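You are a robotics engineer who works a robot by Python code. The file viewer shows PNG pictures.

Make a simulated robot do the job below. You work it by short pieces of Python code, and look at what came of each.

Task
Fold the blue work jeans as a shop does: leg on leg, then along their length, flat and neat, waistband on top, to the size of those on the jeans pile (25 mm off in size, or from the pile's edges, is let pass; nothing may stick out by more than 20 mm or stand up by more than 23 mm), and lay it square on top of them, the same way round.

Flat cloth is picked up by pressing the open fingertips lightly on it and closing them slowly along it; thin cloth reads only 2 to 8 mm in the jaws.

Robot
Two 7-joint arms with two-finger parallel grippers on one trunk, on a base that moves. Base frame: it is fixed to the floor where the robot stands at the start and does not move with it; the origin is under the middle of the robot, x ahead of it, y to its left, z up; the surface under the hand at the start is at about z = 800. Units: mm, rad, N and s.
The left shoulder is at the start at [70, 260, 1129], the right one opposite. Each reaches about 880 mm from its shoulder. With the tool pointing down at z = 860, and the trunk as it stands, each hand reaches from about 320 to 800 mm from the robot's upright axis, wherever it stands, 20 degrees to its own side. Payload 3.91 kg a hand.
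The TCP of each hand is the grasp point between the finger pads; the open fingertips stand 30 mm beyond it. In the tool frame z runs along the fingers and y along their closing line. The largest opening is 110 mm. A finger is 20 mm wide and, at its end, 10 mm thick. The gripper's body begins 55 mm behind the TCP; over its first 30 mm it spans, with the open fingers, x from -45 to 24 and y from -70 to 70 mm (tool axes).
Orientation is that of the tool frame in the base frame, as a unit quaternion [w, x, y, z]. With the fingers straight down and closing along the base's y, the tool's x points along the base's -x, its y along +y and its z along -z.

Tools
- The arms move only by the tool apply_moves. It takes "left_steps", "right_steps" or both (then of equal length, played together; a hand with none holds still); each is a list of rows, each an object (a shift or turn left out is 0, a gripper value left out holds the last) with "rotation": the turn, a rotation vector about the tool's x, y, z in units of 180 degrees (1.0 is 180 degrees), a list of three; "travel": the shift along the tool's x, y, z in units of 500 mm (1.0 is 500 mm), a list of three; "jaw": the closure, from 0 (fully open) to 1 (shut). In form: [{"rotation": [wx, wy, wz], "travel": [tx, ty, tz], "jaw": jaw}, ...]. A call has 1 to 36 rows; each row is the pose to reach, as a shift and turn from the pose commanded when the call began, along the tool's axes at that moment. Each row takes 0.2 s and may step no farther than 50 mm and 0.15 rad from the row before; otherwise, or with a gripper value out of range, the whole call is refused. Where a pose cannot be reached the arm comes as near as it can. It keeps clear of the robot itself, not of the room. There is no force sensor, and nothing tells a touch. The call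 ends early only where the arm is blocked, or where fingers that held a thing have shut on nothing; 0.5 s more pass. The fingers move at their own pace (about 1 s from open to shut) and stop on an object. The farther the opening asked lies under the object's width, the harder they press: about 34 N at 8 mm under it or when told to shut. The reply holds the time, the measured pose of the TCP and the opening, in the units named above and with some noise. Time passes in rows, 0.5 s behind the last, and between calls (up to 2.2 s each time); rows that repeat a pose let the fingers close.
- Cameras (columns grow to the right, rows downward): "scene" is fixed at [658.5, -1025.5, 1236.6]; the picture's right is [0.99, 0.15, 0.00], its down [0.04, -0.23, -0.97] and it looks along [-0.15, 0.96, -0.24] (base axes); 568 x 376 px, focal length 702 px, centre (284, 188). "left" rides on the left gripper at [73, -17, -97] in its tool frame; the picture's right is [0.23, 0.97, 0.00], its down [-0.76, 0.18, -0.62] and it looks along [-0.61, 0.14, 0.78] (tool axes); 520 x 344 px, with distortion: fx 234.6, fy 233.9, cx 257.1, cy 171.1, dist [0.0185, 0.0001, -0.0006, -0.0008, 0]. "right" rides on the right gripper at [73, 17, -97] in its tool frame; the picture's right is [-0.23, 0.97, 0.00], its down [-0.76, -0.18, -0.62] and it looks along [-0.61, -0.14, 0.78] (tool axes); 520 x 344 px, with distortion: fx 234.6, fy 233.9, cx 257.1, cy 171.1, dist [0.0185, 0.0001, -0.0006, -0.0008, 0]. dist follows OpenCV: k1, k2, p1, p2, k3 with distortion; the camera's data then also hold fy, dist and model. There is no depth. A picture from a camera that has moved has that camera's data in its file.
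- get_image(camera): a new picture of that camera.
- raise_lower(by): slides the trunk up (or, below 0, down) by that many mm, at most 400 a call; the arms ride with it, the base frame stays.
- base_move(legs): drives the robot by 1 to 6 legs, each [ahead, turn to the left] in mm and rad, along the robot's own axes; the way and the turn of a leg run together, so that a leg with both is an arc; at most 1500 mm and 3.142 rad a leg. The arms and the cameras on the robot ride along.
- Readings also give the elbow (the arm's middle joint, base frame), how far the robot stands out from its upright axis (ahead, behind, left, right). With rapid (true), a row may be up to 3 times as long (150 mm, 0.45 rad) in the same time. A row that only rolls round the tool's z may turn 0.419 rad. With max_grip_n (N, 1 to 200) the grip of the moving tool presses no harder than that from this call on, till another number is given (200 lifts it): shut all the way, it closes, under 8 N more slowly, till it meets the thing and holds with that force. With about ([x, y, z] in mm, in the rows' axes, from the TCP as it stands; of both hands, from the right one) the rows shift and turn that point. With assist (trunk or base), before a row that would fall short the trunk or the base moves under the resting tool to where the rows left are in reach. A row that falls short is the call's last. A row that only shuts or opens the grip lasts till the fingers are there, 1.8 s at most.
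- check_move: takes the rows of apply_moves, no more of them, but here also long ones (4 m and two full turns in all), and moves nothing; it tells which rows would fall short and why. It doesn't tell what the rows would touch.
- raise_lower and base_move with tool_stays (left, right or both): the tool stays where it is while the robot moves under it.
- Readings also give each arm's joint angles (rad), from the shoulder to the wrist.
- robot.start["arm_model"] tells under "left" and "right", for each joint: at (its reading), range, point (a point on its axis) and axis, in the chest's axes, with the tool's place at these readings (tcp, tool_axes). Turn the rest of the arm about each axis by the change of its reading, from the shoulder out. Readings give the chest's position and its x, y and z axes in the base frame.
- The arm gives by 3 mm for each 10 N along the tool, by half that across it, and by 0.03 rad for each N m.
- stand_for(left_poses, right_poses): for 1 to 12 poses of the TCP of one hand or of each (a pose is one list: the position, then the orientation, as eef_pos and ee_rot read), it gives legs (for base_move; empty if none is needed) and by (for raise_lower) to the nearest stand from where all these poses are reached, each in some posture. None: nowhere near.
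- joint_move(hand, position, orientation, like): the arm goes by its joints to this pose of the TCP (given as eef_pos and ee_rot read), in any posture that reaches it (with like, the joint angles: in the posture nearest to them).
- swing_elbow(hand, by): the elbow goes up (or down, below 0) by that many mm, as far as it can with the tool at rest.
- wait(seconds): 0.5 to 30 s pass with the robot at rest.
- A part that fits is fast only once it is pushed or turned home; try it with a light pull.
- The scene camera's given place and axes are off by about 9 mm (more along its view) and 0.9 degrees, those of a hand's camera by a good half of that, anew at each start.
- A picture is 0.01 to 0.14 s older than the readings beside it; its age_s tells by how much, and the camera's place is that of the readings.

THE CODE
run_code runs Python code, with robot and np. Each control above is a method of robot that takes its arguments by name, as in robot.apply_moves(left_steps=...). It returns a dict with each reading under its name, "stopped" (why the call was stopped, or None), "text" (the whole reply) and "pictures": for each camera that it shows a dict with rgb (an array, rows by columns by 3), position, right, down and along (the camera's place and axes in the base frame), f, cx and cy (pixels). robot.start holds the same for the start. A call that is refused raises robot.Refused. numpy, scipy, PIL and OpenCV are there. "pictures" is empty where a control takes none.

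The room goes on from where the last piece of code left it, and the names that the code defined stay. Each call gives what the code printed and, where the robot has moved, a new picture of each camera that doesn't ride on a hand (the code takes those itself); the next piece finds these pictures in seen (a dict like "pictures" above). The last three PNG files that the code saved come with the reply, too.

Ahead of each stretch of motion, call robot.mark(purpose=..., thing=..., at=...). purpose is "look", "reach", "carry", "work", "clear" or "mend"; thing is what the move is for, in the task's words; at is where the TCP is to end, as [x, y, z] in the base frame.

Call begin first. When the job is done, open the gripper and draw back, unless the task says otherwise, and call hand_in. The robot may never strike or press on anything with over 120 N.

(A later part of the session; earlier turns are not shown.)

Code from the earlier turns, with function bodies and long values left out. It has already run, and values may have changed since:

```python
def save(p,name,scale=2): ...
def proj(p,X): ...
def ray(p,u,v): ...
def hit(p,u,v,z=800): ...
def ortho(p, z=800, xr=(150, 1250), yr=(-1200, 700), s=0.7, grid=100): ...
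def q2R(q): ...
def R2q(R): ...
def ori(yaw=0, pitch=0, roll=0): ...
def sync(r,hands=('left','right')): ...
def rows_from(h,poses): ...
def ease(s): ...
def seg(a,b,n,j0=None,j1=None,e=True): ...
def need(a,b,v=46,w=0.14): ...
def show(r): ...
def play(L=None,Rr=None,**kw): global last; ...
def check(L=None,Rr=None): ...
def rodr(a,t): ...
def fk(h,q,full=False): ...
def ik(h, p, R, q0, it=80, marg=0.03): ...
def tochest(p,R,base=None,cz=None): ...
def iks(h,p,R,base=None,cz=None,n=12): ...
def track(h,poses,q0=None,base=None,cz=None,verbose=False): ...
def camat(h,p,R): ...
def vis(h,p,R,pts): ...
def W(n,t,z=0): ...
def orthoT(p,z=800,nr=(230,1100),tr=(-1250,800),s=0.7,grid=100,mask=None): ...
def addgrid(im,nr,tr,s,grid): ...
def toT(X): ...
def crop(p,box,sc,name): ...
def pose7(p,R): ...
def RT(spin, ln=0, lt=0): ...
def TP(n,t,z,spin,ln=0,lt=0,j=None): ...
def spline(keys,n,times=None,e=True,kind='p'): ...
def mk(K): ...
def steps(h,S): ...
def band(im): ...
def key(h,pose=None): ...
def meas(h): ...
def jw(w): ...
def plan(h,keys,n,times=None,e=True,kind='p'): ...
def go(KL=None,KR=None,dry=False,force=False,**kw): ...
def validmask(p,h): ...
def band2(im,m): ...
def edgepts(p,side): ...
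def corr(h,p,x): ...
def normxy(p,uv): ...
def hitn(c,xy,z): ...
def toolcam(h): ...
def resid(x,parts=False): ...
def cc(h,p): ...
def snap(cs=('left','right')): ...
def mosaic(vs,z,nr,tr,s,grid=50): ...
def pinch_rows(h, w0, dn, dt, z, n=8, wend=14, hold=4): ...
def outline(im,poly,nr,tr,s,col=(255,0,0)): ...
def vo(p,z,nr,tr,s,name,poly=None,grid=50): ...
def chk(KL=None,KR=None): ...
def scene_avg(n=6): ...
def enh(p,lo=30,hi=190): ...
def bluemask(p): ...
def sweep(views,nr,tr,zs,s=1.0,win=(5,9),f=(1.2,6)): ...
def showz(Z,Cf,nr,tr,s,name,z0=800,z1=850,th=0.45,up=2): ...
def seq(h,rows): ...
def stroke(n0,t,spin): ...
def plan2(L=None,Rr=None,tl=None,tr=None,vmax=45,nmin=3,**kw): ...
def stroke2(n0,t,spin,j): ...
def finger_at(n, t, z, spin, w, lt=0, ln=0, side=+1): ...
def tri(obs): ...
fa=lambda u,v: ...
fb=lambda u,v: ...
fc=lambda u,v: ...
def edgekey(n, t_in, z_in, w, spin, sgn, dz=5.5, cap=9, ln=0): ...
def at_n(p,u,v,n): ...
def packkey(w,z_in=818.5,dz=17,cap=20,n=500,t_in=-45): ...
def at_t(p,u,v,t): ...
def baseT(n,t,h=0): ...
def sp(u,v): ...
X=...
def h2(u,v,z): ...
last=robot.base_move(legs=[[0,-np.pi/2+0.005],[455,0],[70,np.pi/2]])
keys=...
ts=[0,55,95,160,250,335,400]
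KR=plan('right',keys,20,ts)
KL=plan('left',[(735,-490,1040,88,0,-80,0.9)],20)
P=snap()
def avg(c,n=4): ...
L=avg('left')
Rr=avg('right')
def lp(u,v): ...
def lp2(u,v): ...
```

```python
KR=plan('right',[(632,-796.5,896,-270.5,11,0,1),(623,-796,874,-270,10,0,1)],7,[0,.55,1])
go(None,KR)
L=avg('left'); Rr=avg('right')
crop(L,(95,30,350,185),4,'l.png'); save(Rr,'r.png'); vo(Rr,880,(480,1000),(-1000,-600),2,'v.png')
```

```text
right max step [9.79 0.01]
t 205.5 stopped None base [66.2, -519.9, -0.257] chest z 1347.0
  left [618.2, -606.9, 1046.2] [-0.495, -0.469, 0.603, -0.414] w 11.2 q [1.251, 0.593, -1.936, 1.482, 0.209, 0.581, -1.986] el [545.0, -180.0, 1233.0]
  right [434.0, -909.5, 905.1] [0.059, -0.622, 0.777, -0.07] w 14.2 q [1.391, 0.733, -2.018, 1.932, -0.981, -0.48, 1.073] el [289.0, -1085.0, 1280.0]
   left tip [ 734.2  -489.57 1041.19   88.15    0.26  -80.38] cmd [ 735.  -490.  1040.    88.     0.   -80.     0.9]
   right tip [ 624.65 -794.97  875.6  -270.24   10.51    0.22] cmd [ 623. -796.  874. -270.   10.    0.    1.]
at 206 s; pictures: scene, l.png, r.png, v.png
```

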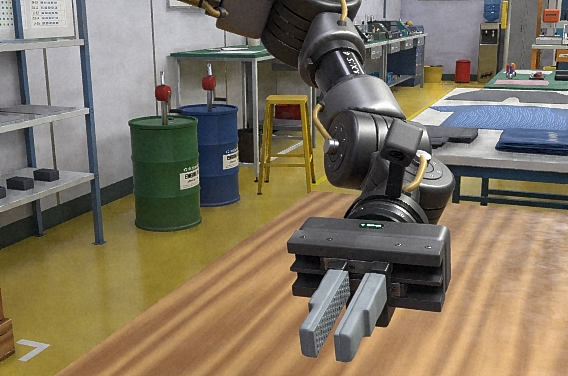

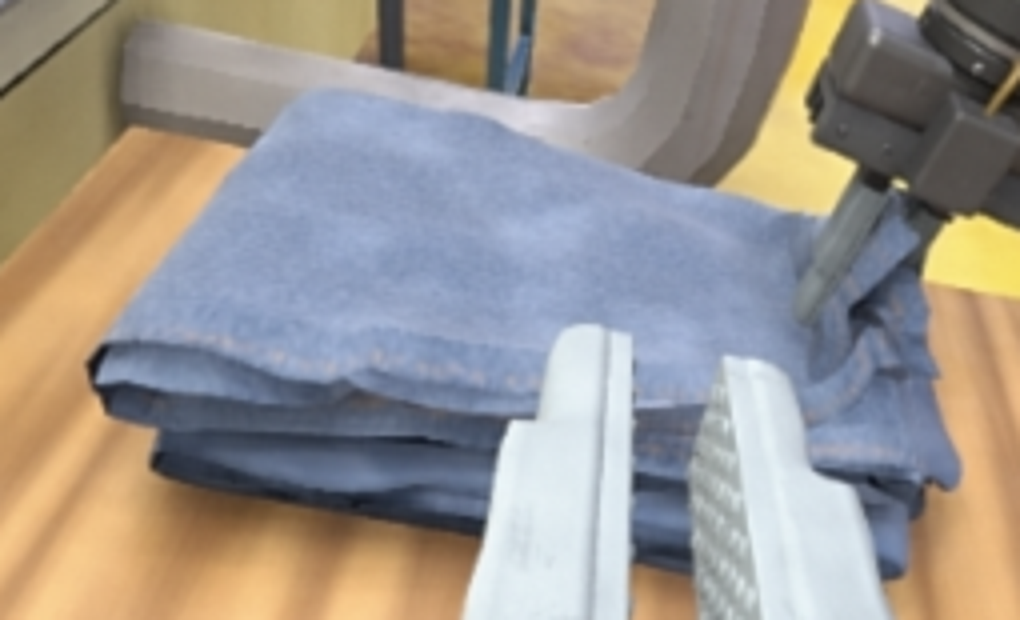

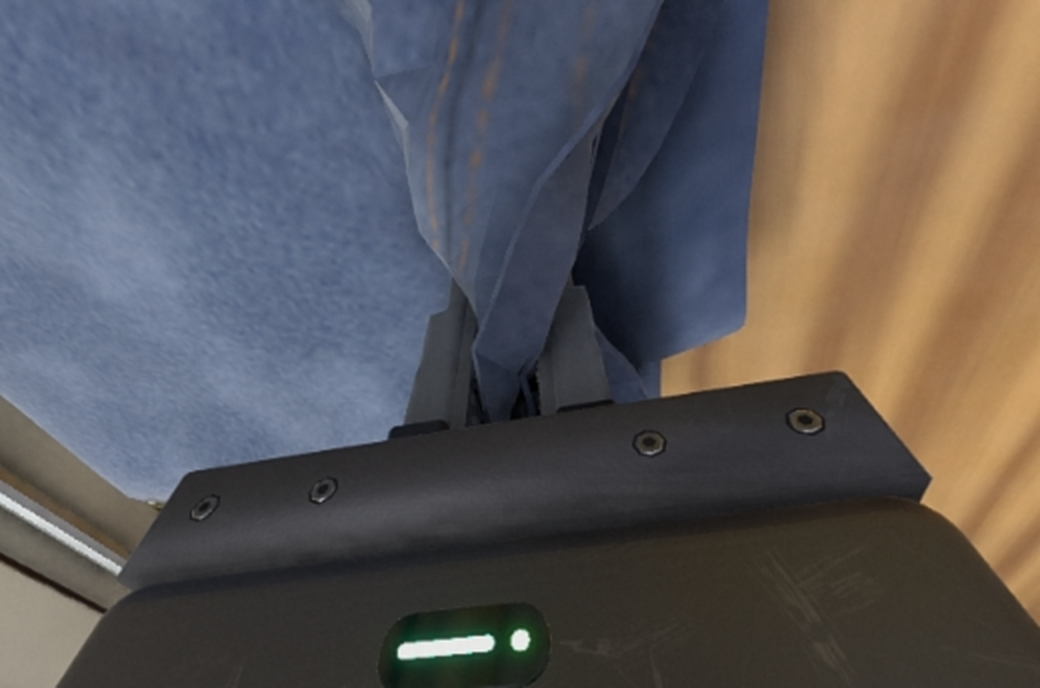

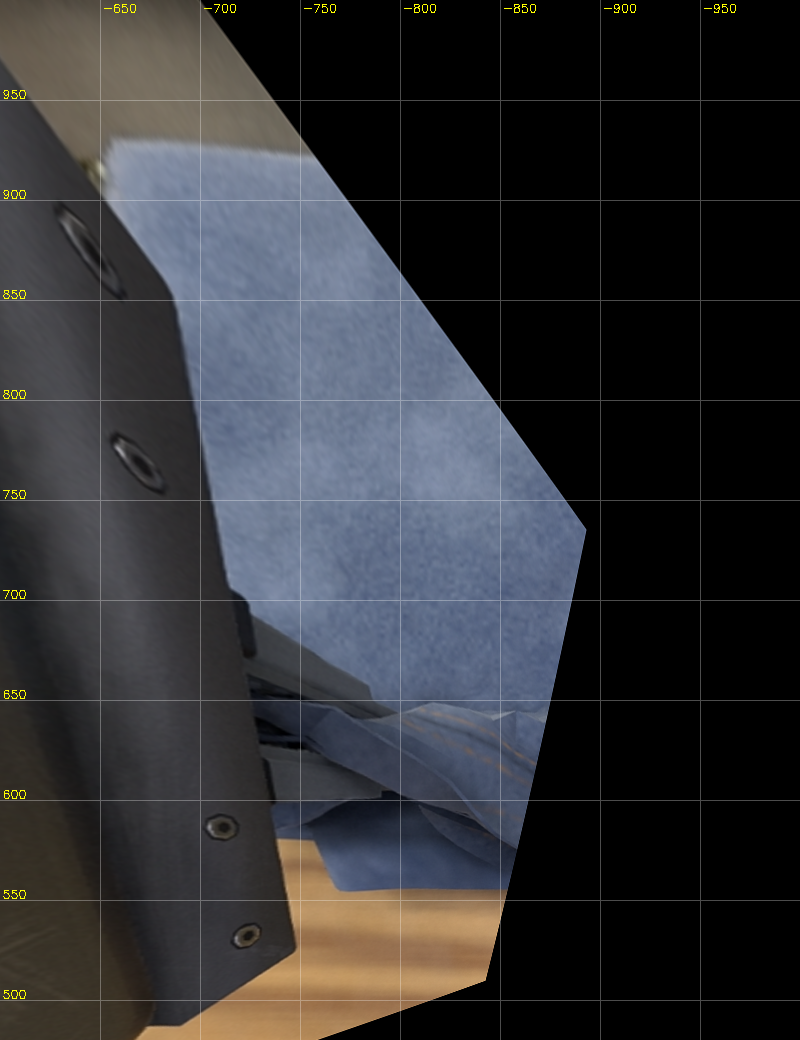

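```python
crop(L,(95,40,255,180),7,'l.png'); crop(L,(230,30,350,185),7,'l2.png'); vo(L,878,(480,1000),(-1000,-600),2,'v.png')
def lq(u,v): return (95+u/4-.375,30+v/4-.375)
for nm,(u,v) in dict(apex=(86,368),corner=(105,342),low=(108,413),pile_far=(150,465),kink=(345,378)).items():
    print(nm,[np.round(at_t(L,*lq(u,v),t)) for t in (-660,-670,-680)])
print(tri([(L,*lq(105,342)),(Rr,66,248)]))
```

```text
apex [array([ 922., -660.,  882.]), array([ 928., -670.,  873.]), array([ 934., -680.,  865.])]
corner [array([ 912., -660.,  896.]), array([ 918., -670.,  887.]), array([ 924., -680.,  879.])]
low [array([ 919., -660.,  862.]), array([ 925., -670.,  852.]), array([ 931., -680.,  843.])]
pile_far [array([ 908., -660.,  837.]), array([ 914., -670.,  827.]), array([ 920., -680.,  816.])]
kink [array([ 829., -660.,  898.]), array([ 832., -670.,  890.]), array([ 835., -680.,  882.])]
(array([ 914.9 , -666.2 ,  887.03]), [array([1.3, 2.2]), array([-3.3,  1.3])])
at 206 s; pictures: l.png, l2.png, v.png
```

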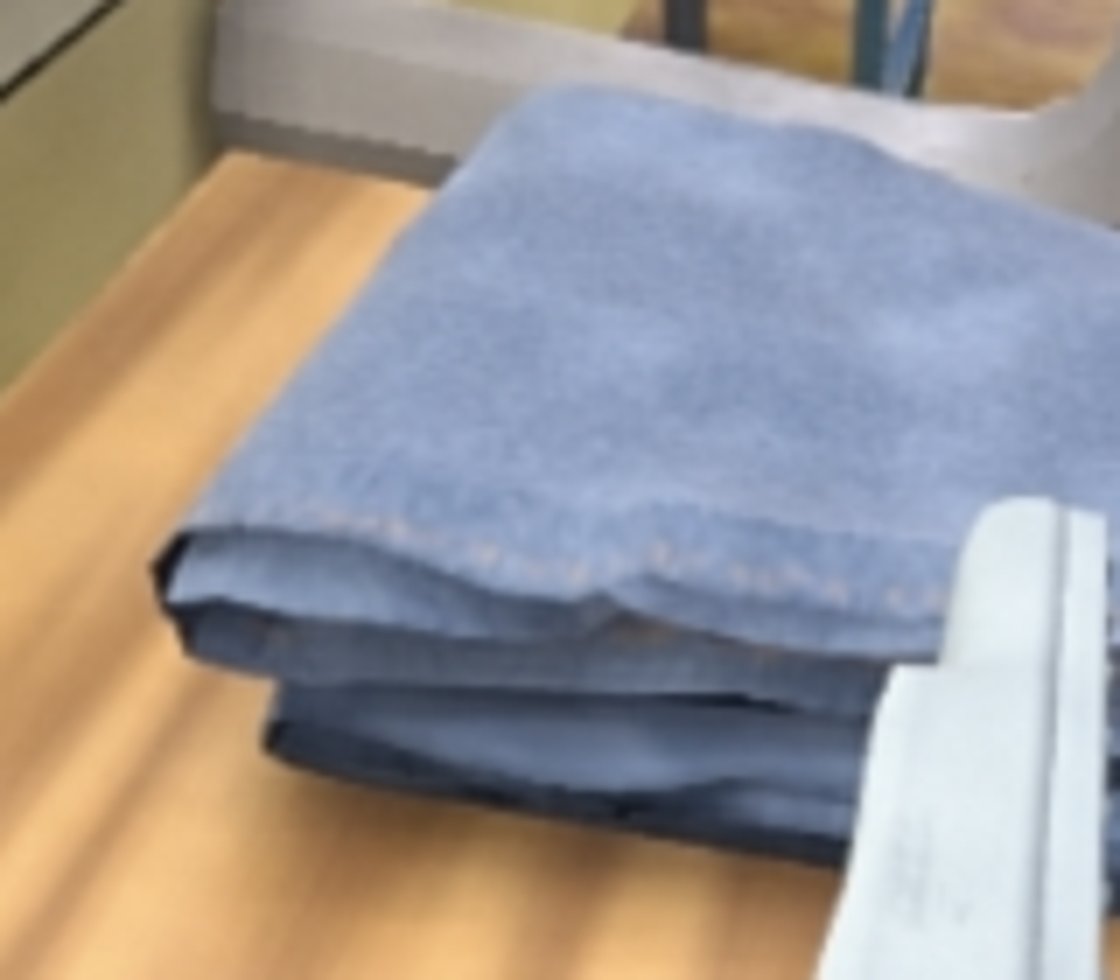

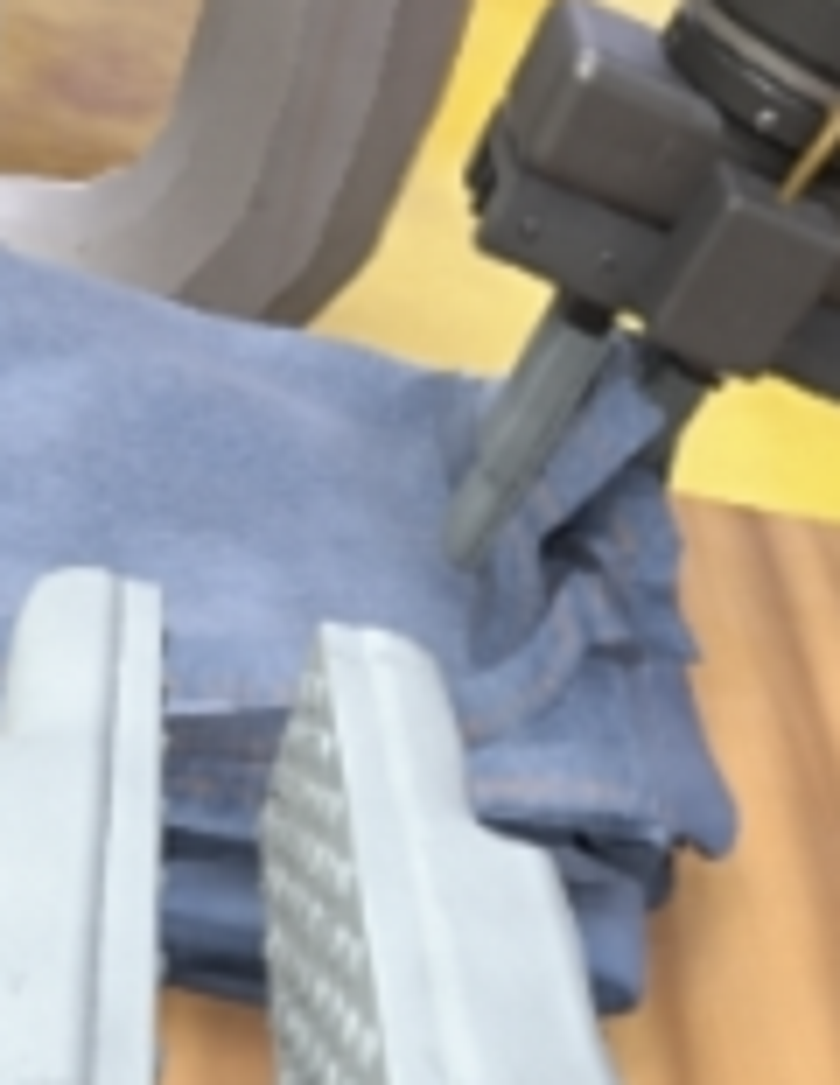

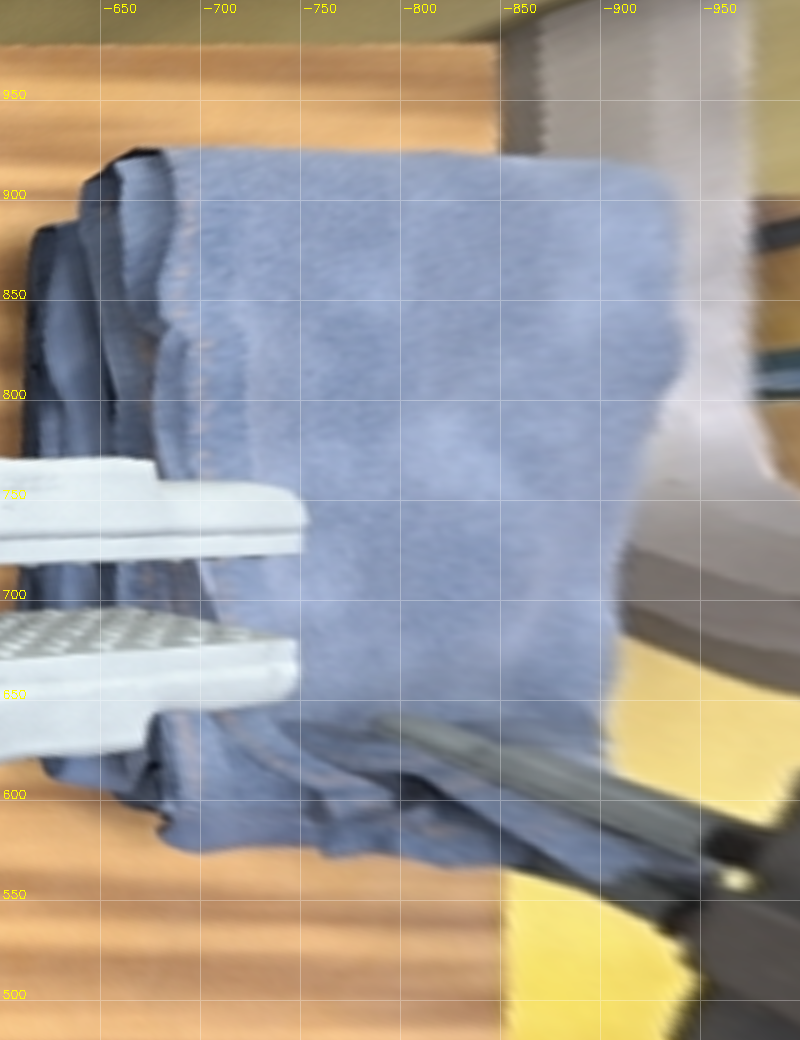

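```python
def finger_n(n,t,z,spin,w,ln=0,lt=0,side=+1):
    R=RT(spin,ln,lt); y=toT(R.apply([0,1,0.])); y=y*np.sign(y[0])*side
    c=np.array([n,t,z])-y*(w/2+5); return np.r_[c,spin,ln,lt,jw(w)]
KR=seq('right',[(620,-796,877),(614,-796,877.5),(611.5,-796,876),(612,-796,874)])
go(None,KR)
m=meas('right'); fn=612+12.1*np.cos(np.radians(10)); fz=874+12.1*np.sin(np.radians(10))
robot.mark(purpose='clear',thing='folded blue work jeans',at=W(570,-796,912).tolist())
KR=[finger_n(fn,-796,fz-0.5,-270,w,ln) for w,ln in ((18,8),(26,5),(38,2),(52,-1),(68,-3),(84,-5),(98,-6),(106,-6))]
go(None,KR)
L=avg('left'); Rr=avg('right')
crop(L,(95,30,370,185),4,'l.png'); save(Rr,'r.png'); vo(Rr,872,(480,1000),(-1000,-600),2,'v.png')
```

```text
right max step [6.02 0.  ]
t 206.8 stopped None base [66.2, -519.9, -0.257] chest z 1347.0
  left [618.4, -606.9, 1046.0] [-0.496, -0.469, 0.603, -0.413] w 11.2 q [1.251, 0.593, -1.936, 1.482, 0.209, 0.581, -1.986] el [545.0, -180.0, 1233.0]
  right [423.9, -906.9, 904.3] [0.06, -0.622, 0.777, -0.07] w 14.4 q [1.381, 0.745, -2.019, 1.967, -0.983, -0.508, 1.089] el [285.0, -1088.0, 1278.0]
   left tip [ 734.33 -489.53 1040.99   88.15    0.08  -80.39] cmd [ 735.  -490.  1040.    88.     0.   -80.     0.9]
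   right tip [ 614.26 -794.56  874.81 -270.24   10.58    0.31] cmd [ 612. -796.  874. -270.   10.    0.    1.]
right max step [7.11 0.05]
t 208.8 stopped None base [66.2, -519.9, -0.257] chest z 1346.8
  left [618.1, -606.6, 1046.3] [-0.496, -0.469, 0.603, -0.413] w 11.2 q [1.251, 0.595, -1.934, 1.482, 0.209, 0.581, -1.986] el [545.0, -180.0, 1233.0]
  right [386.3, -899.1, 911.7] [-0.032, -0.625, 0.779, 0.041] w 105.8 q [1.426, 0.7, -2.03, 1.922, -1.122, -0.194, 1.148] el [301.0, -1078.0, 1289.0]
   left tip [ 733.97 -489.3  1041.29   88.15    0.08  -80.39] cmd [ 735.  -490.  1040.    88.     0.   -80.     0.9]
   right tip [ 567.24 -795.13  881.86 -270.12   -5.96    0.09] cmd [ 566.23 -796.    881.66 -270.     -6.      0.      0.04]
at 210 s; pictures: scene, l.png, r.png, v.png
```

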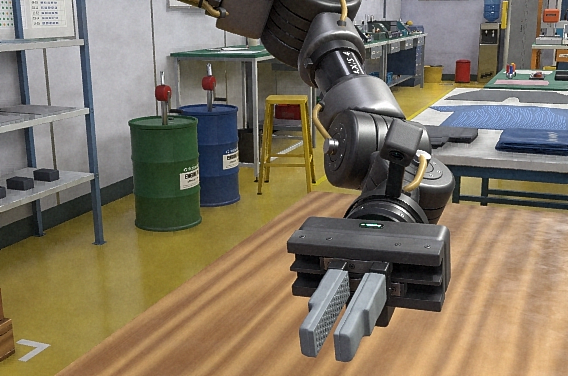

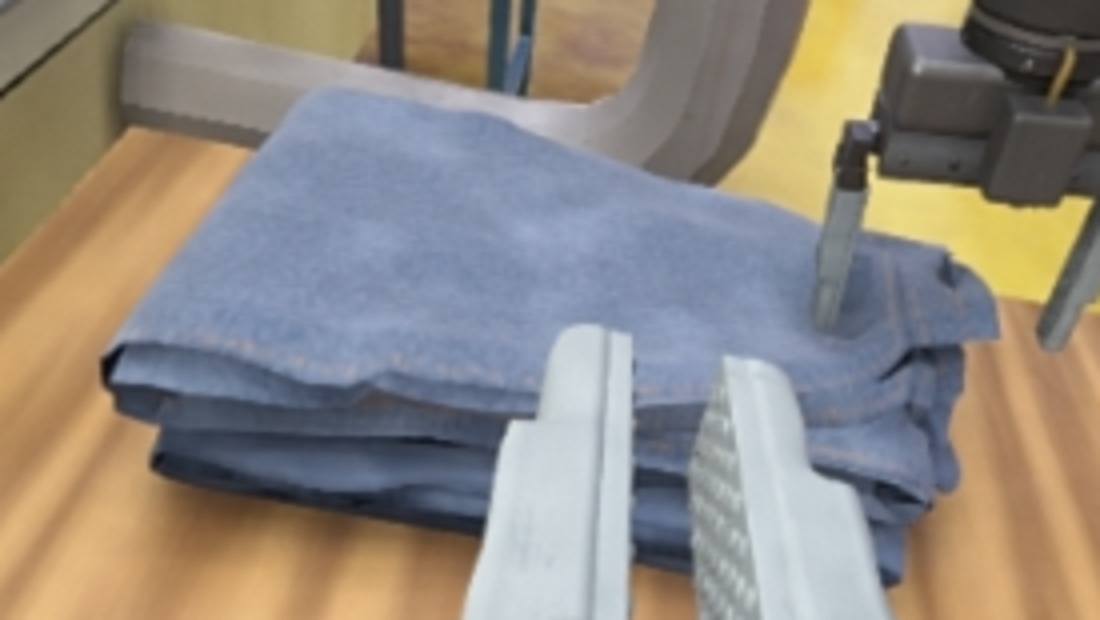

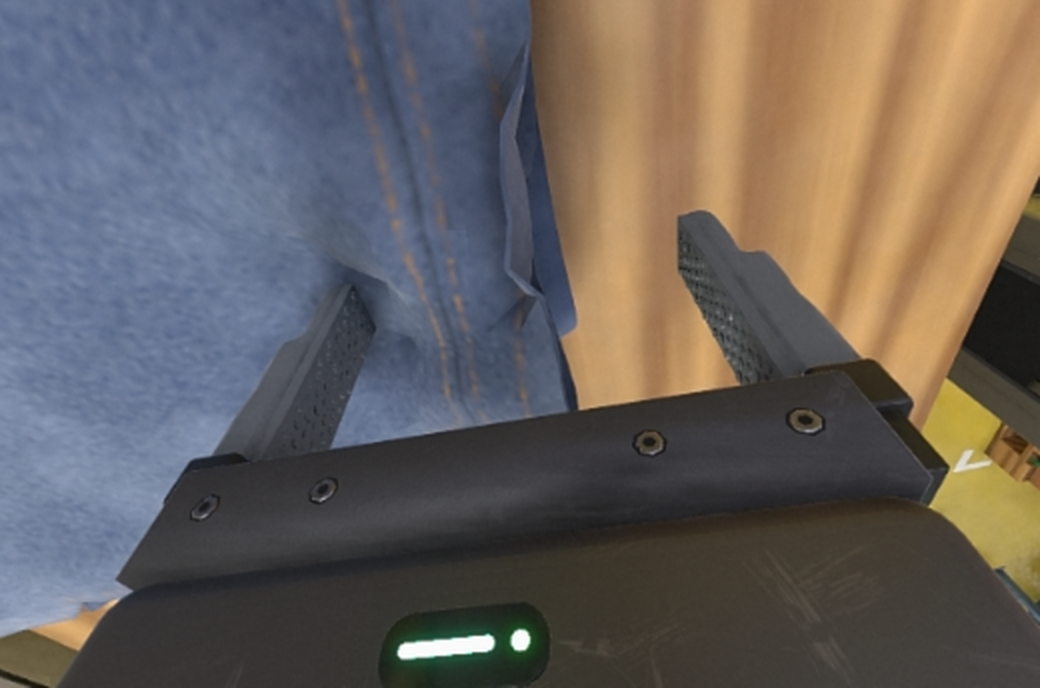

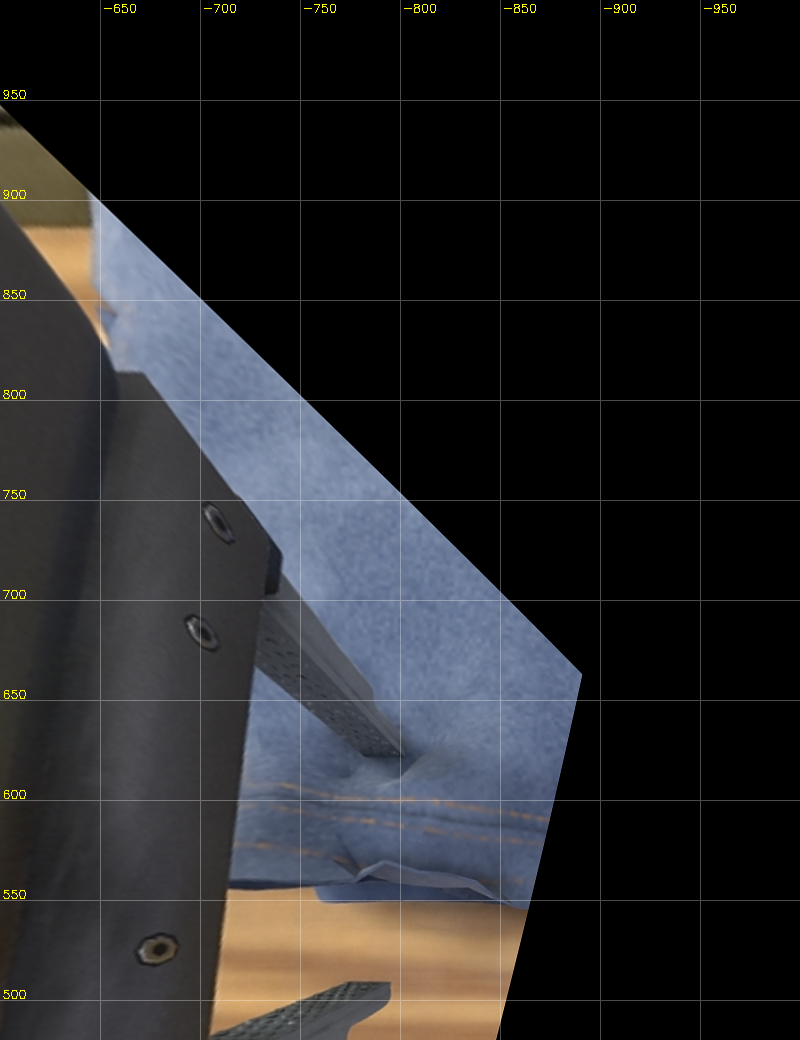

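```python
robot.mark(purpose='work',thing='waistband of the folded jeans',at=W(485,-805,897).tolist())
path=[(613,-797,876.5),(600,-799,876.5),(587,-801,875.5),(575,-803,871),(564,-805,865),(554,-806,861),(546,-806,859),(541,-806,860)]
KR=[finger_n(n,t,z,-270,106,-6) for n,t,z in path]
go(None,KR)
L1=avg('left',2); R1=avg('right',2)
robot.mark(purpose='clear',thing='folded blue work jeans',at=W(670,-775,1110).tolist())
k=key('right')
KL,KR=plan2(None,[(k[0]+4,-806,915,-270,-4,0,0.04),(580,-795,1020,-258,5,-12,0.02),(680,-770,1085,-250,12,-27,0)],tr=[0,.22,.6,1],vmax=40)
go(None,KR)
L=avg('left'); Rr=avg('right'); D1=Rr
crop(L,(95,30,370,185),4,'l.png'); save(Rr,'r.png'); vo(Rr,872,(480,1000),(-1000,-600),2,'v.png')
```

```text
right max step [13.19  0.  ]
t 212.4 stopped None base [66.2, -519.9, -0.257] chest z 1347.0
  left [617.8, -606.8, 1046.3] [-0.496, -0.469, 0.603, -0.413] w 11.2 q [1.251, 0.593, -1.936, 1.482, 0.209, 0.581, -1.986] el [545.0, -180.0, 1233.0]
  right [302.2, -890.7, 895.7] [-0.032, -0.624, 0.779, 0.041] w 105.7 q [1.346, 0.789, -2.087, 2.145, -1.093, -0.387, 1.246] el [268.0, -1097.0, 1268.0]
   left tip [ 733.72 -489.56 1041.29   88.15    0.08  -80.39] cmd [ 735.  -490.  1040.    88.     0.   -80.     0.9]
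   right tip [ 483.3  -804.98  865.86 -270.21   -5.96    0.1 ] cmd [ 483.32 -806.    866.06 -270.     -6.      0.      0.04]
right max step [38.59  0.1 ]
t 215.7 stopped None base [66.2, -519.9, -0.257] chest z 1346.9
  left [618.0, -606.6, 1046.4] [-0.495, -0.469, 0.603, -0.414] w 11.2 q [1.251, 0.595, -1.936, 1.482, 0.209, 0.581, -1.986] el [545.0, -180.0, 1233.0]
  right [495.4, -882.5, 1110.9] [0.154, 0.728, -0.637, 0.201] w 108.7 q [2.028, 0.176, -2.3, 1.986, -1.304, 0.005, 1.272] el [390.0, -916.0, 1494.0]
   left tip [ 733.94 -489.32 1041.39   88.15    0.26  -80.38] cmd [ 735.  -490.  1040.    88.     0.   -80.     0.9]
   right tip [ 679.27 -768.99 1084.75 -249.97   11.82  -26.85] cmd [ 680. -770. 1085. -250.   12.  -27.    0.]
at 216 s; pictures: scene, l.png, r.png, v.png
```

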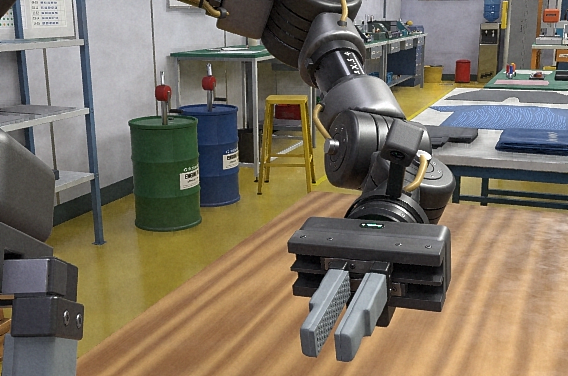

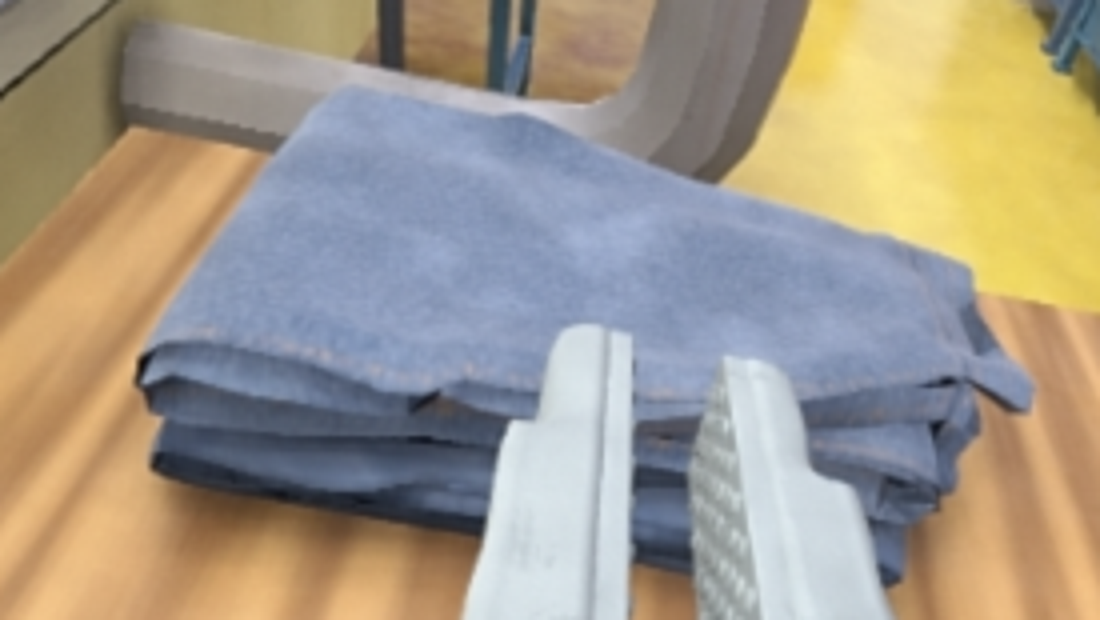

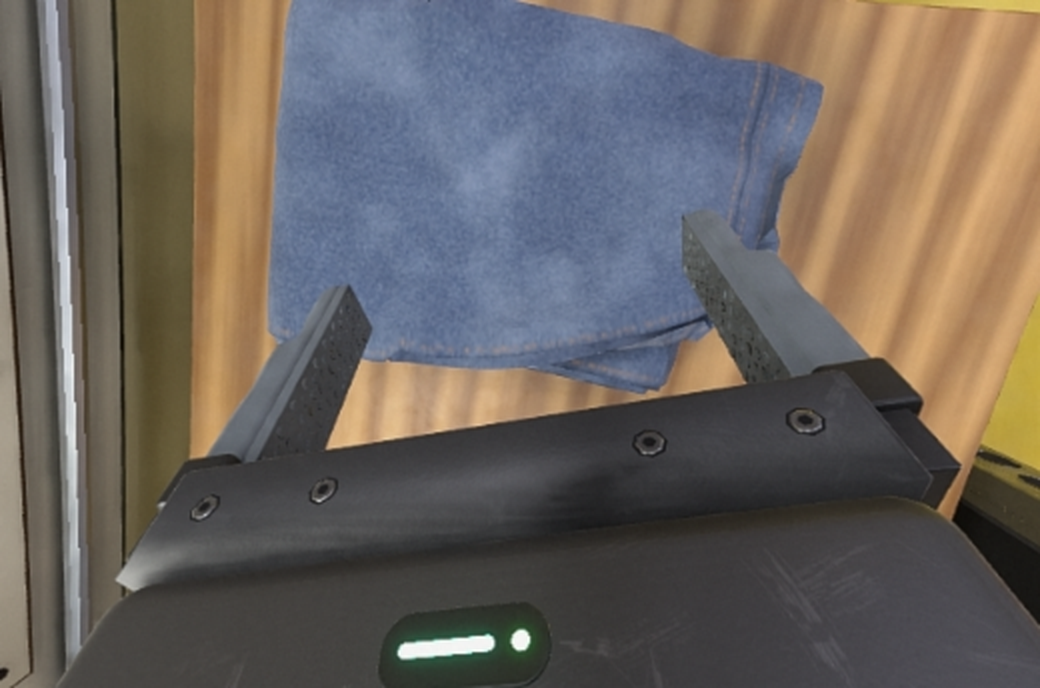

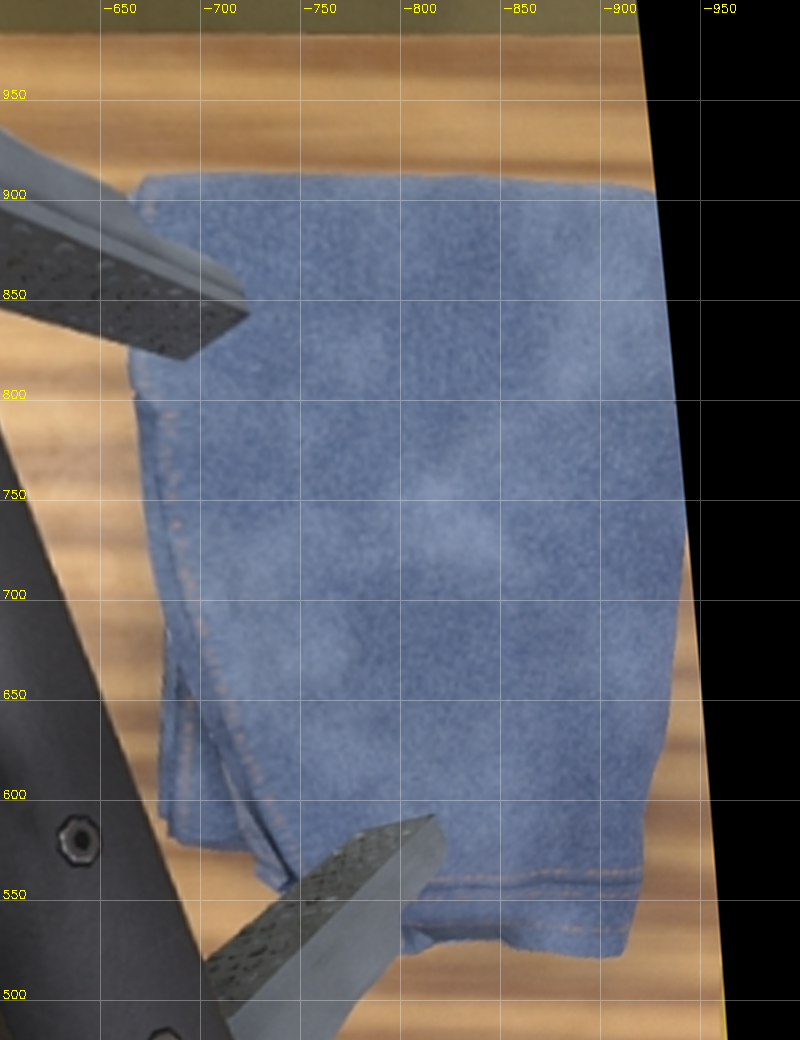

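```python
crop(L,(270,70,370,170),10,'l.png'); crop(Rr,(290,10,430,200),6,'r.png'); crop(L,(115,40,255,165),8,'l2.png')
print(toT(Rr['position']),toT(L['position']))
```

```text
[ 657.91 -777.88 1239.18] [ 750.96 -381.41 1126.03]
at 216 s; pictures: l.png, r.png, l2.png
```

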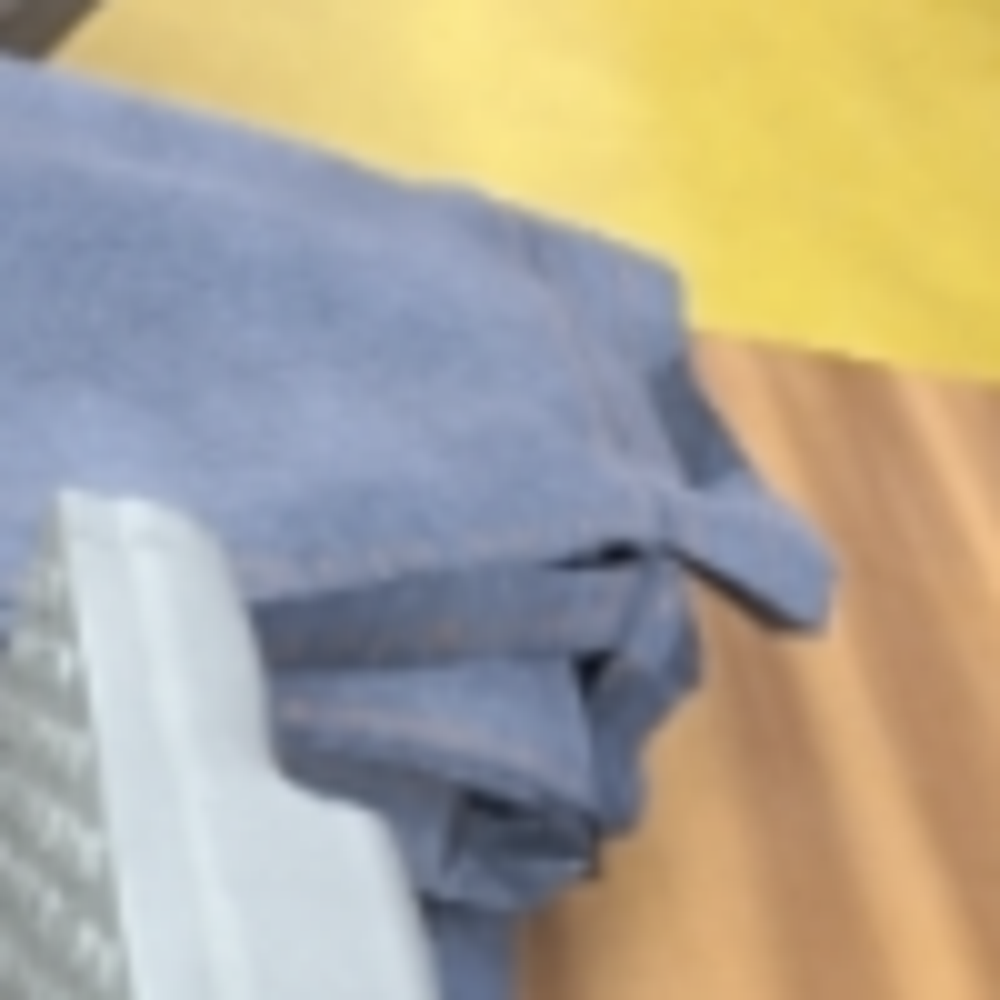

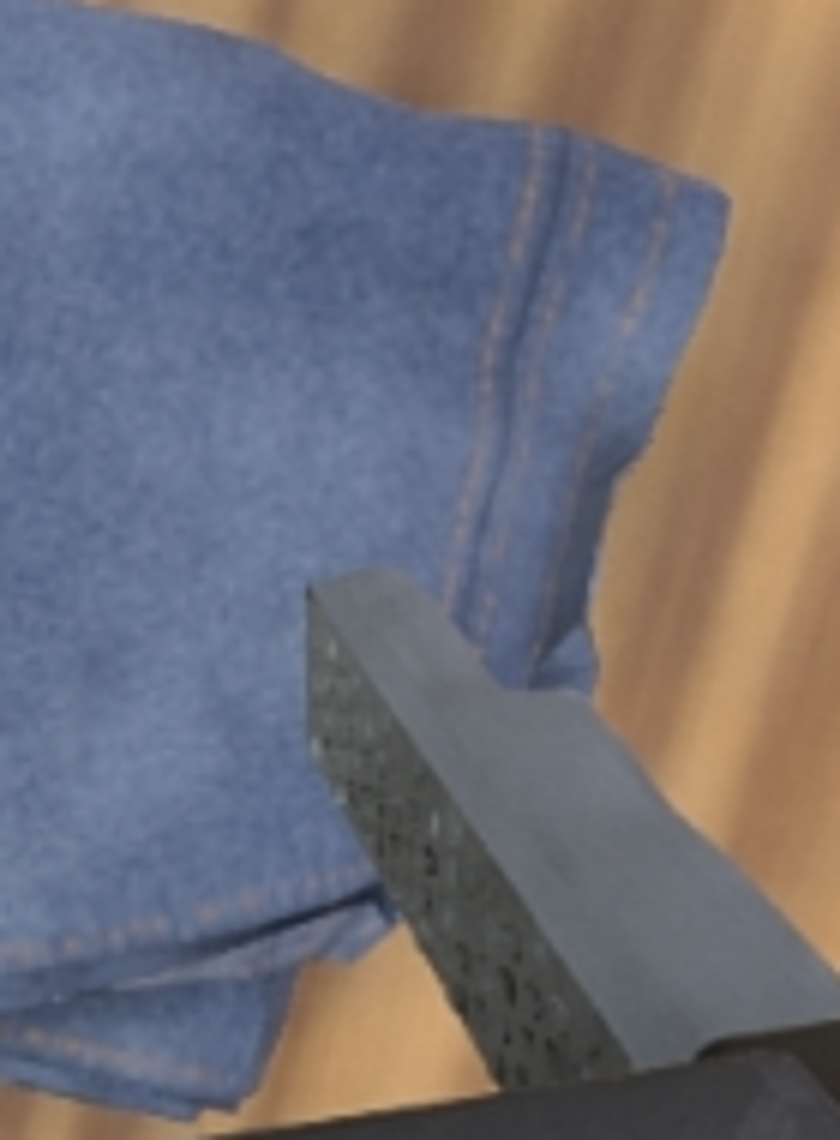

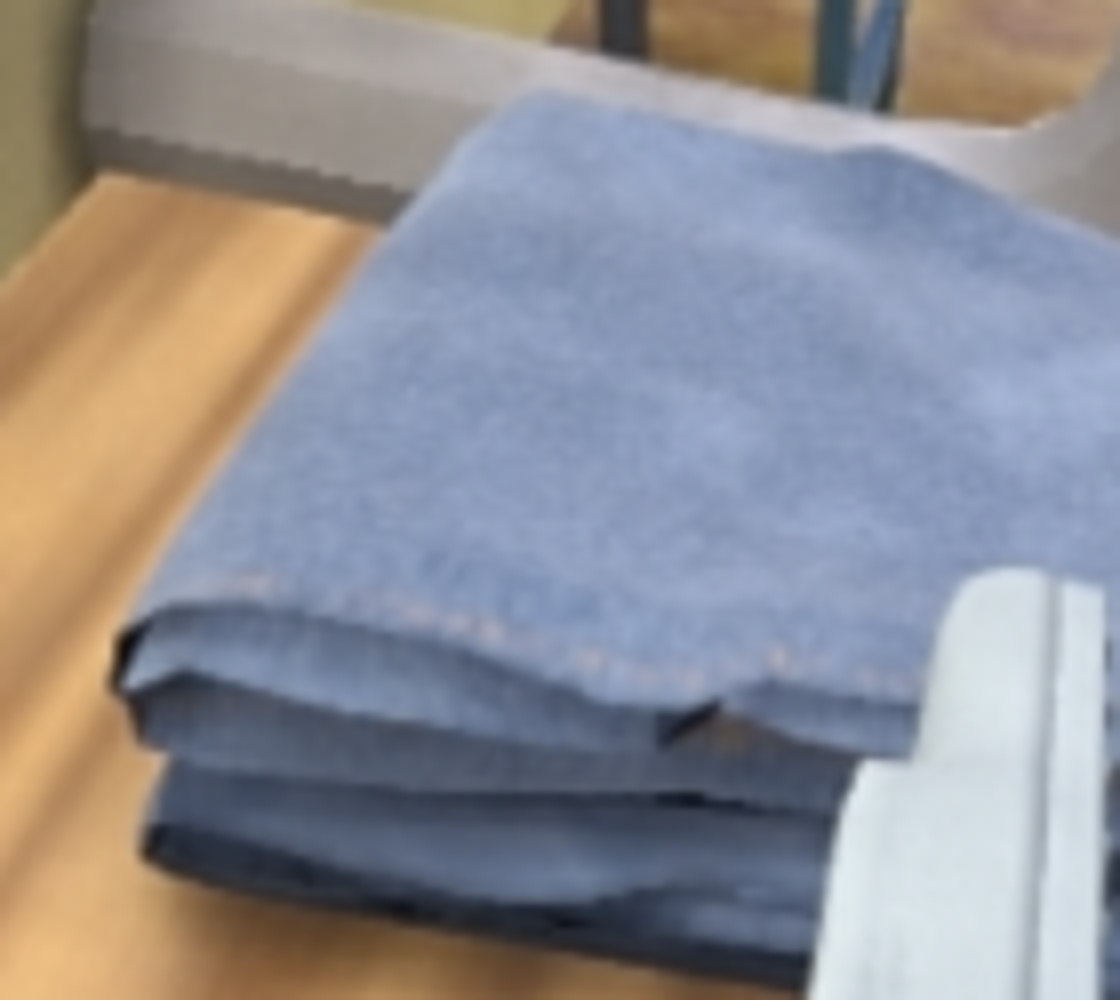

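```python
la=lambda u,v:(270+u/10-.45,70+v/10-.45); ra=lambda u,v:(290+u/6-.42,10+v/6-.42); lb=lambda u,v:(115+u/8-.44,40+v/8-.44)
print('spine corner',tri([(L,*la(680,275)),(Rr,*ra(732,200))]))
print('spine seam',tri([(L,*la(515,212)),(Rr,*ra(555,128))]))
print('notch',tri([(L,*la(692,490)),(Rr,*ra(530,680))]))
print('notch2',tri([(L,*la(745,470)),(Rr,*ra(585,625))]))
print('hem corner top',tri([(L,*la(595,820)),(Rr,*ra(252,1085))]))
print('kink',tri([(L,*lb(690,725)),(Rr,192,180.5)]))
print('far left',tri([(L,*lb(125,635)),(Rr,135,164)]))
for nm,(u,v) in dict(hipcorner=(822,632),hipcorner2=(835,570),low=(698,680),seam=(660,540)).items():
    print(nm,[(np.round(X:=at_t(L,*la(u,v),t)).tolist(),np.round(proj(Rr,W(*X))[0]).tolist()) for t in (-730,-745,-760,-775)])
print('crotch',[(np.round(X:=at_t(L,*lb(880,148),t)).tolist(),np.round(proj(Rr,W(*X))[0]).tolist()) for t in (-920,-935,-950)])
print('far right',[(np.round(X:=at_t(L,*lb(545,92),t)).tolist(),np.round(proj(Rr,W(*X))[0]).tolist()) for t in (-910,-925,-940)])
nr,tr=(500,940),(-960,-640)
Z,Cf,_=sweep([L,Rr],nr,tr,np.arange(850,910,1.5),win=(12,12),f=(2,12)); showz(Z,Cf,nr,tr,1.0,'z.png',850,910,0.4)
```

```text
spine corner (array([ 514.91, -914.77,  858.19]), [array([-0.7, -0. ]), array([1.2, 0.4])])
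spine seam (array([ 557.45, -924.84,  860.99]), [array([-0.7, -0.1]), array([1.2, 0.5])])
notch (array([ 537.2 , -803.28,  868.33]), [array([0.6, 0.1]), array([-0.8, -0.3])])
notch2 (array([ 524.67, -817.  ,  866.78]), [array([-0.9, -0. ]), array([1.2, 0.5])])
hem corner top (array([ 579.28, -691.54,  868.  ]), [array([0.7, 0.1]), array([-0.7, -0.4])])
kink (array([ 801.34, -669.48,  885.17]), [array([0.5, 0.3]), array([-0.5, -0.1])])
far left (array([ 908.23, -676.65,  876.85]), [array([1.1, 0.7]), array([-1.1, -0.1])])
hipcorner [([539.0, -730.0, 889.0], [368.0, 174.0]), ([529.0, -745.0, 879.0], [375.0, 164.0]), ([520.0, -760.0, 869.0], [381.0, 154.0]), ([511.0, -775.0, 858.0], [388.0, 144.0])]
hipcorner2 [([543.0, -730.0, 902.0], [368.0, 175.0]), ([534.0, -745.0, 893.0], [375.0, 164.0]), ([525.0, -760.0, 883.0], [382.0, 154.0]), ([516.0, -775.0, 873.0], [388.0, 144.0])]
low [([555.0, -730.0, 874.0], [353.0, 170.0]), ([547.0, -745.0, 863.0], [359.0, 160.0]), ([539.0, -760.0, 852.0], [365.0, 151.0]), ([530.0, -775.0, 841.0], [371.0, 142.0])]
seam [([576.0, -730.0, 902.0], [343.0, 171.0]), ([569.0, -745.0, 892.0], [349.0, 160.0]), ([561.0, -760.0, 883.0], [356.0, 150.0]), ([554.0, -775.0, 873.0], [362.0, 140.0])]
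crotch [([797.0, -920.0, 893.0], [209.0, 6.0]), ([798.0, -935.0, 887.0], [211.0, -4.0]), ([799.0, -950.0, 880.0], [213.0, -13.0])]
far right [([886.0, -910.0, 893.0], [148.0, 7.0]), ([890.0, -925.0, 887.0], [148.0, -2.0]), ([893.0, -940.0, 880.0], [149.0, -12.0])]
at 216 s; pictures: z.png
```

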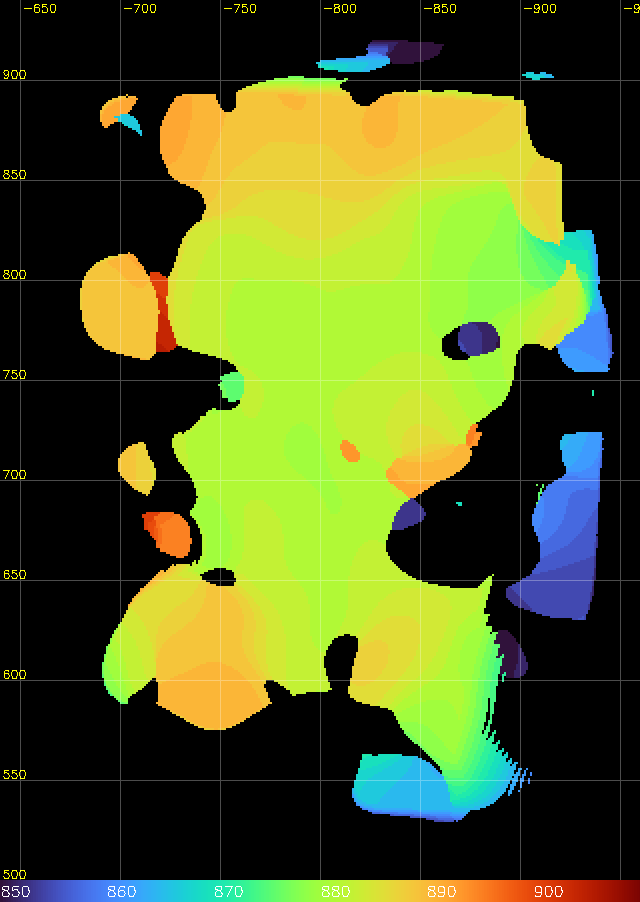

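```python
pts=np.array([W(n,t,865) for n in np.linspace(510,925,12) for t in np.linspace(-880,-965,4)])
pall=np.array([W(n,t,875) for n in np.linspace(510,925,12) for t in np.linspace(-660,-960,8)])
for k in [(735,-830,1020,-268,5,-33),(735,-850,1040,-262,5,-33),(735,-860,1040,-262,8,-35),(735,-870,1050,-262,8,-33),(720,-860,1060,-258,8,-32)]:
    p,R,_=TP(*k); print(k,round(vis('right',p,R,pts),2),round(vis('right',p,R,pall),2),np.round(toT(camat('right',p,R)['position'])))
```

```text
(735, -830, 1020, -268, 5, -33) 0.94 0.56 [ 708. -824. 1165.]
(735, -850, 1040, -262, 5, -33) 0.98 0.54 [ 715. -844. 1186.]
(735, -860, 1040, -262, 8, -35) 0.98 0.5 [ 708. -850. 1185.]
(735, -870, 1050, -262, 8, -33) 0.96 0.5 [ 708. -865. 1195.]
(720, -860, 1060, -258, 8, -32) 0.94 0.52 [ 698. -857. 1206.]
at 216 s; pictures: none, as the robot has not moved
```

```python
robot.mark(purpose='mend',thing='top layer of the folded jeans',at=W(755,-800,902).tolist())
KL,KR=plan2(None,[(735,-840,1030,-264,5,-33,0.05)],vmax=30,nmin=4)
go(None,KR)
D2=avg('right'); save(D2,'r.png'); vo(D2,862,(480,1000),(-1000,-600),2,'v.png')
nr,tr=(500,940),(-970,-640)
Z,Cf,_=sweep([D1,D2],nr,tr,np.arange(845,910,1.5),win=(8,6),f=(1.2,6)); showz(Z,Cf,nr,tr,1.0,'z.png',850,910,0.4)
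```

```text
right max step [27.12  0.07]
t 217.4 stopped None base [66.2, -519.9, -0.257] chest z 1346.9
  left [617.9, -606.3, 1046.4] [-0.496, -0.469, 0.603, -0.413] w 11.2 q [1.251, 0.595, -1.936, 1.482, 0.209, 0.581, -1.986] el [545.0, -180.0, 1233.0]
  right [538.3, -960.6, 1055.0] [-0.206, -0.638, 0.714, -0.201] w 105.8 q [1.855, 0.182, -2.426, 1.576, -1.306, 0.031, 1.155] el [409.0, -926.0, 1430.0]
   left tip [ 733.71 -489.05 1041.39   88.15    0.08  -80.39] cmd [ 735.  -490.  1040.    88.     0.   -80.     0.9]
   right tip [ 734.46 -838.96 1029.97 -264.03    4.93  -33.09] cmd [ 735.   -840.   1030.   -264.      5.    -33.      0.05]
at 217 s; pictures: scene, r.png, v.png, z.png
```

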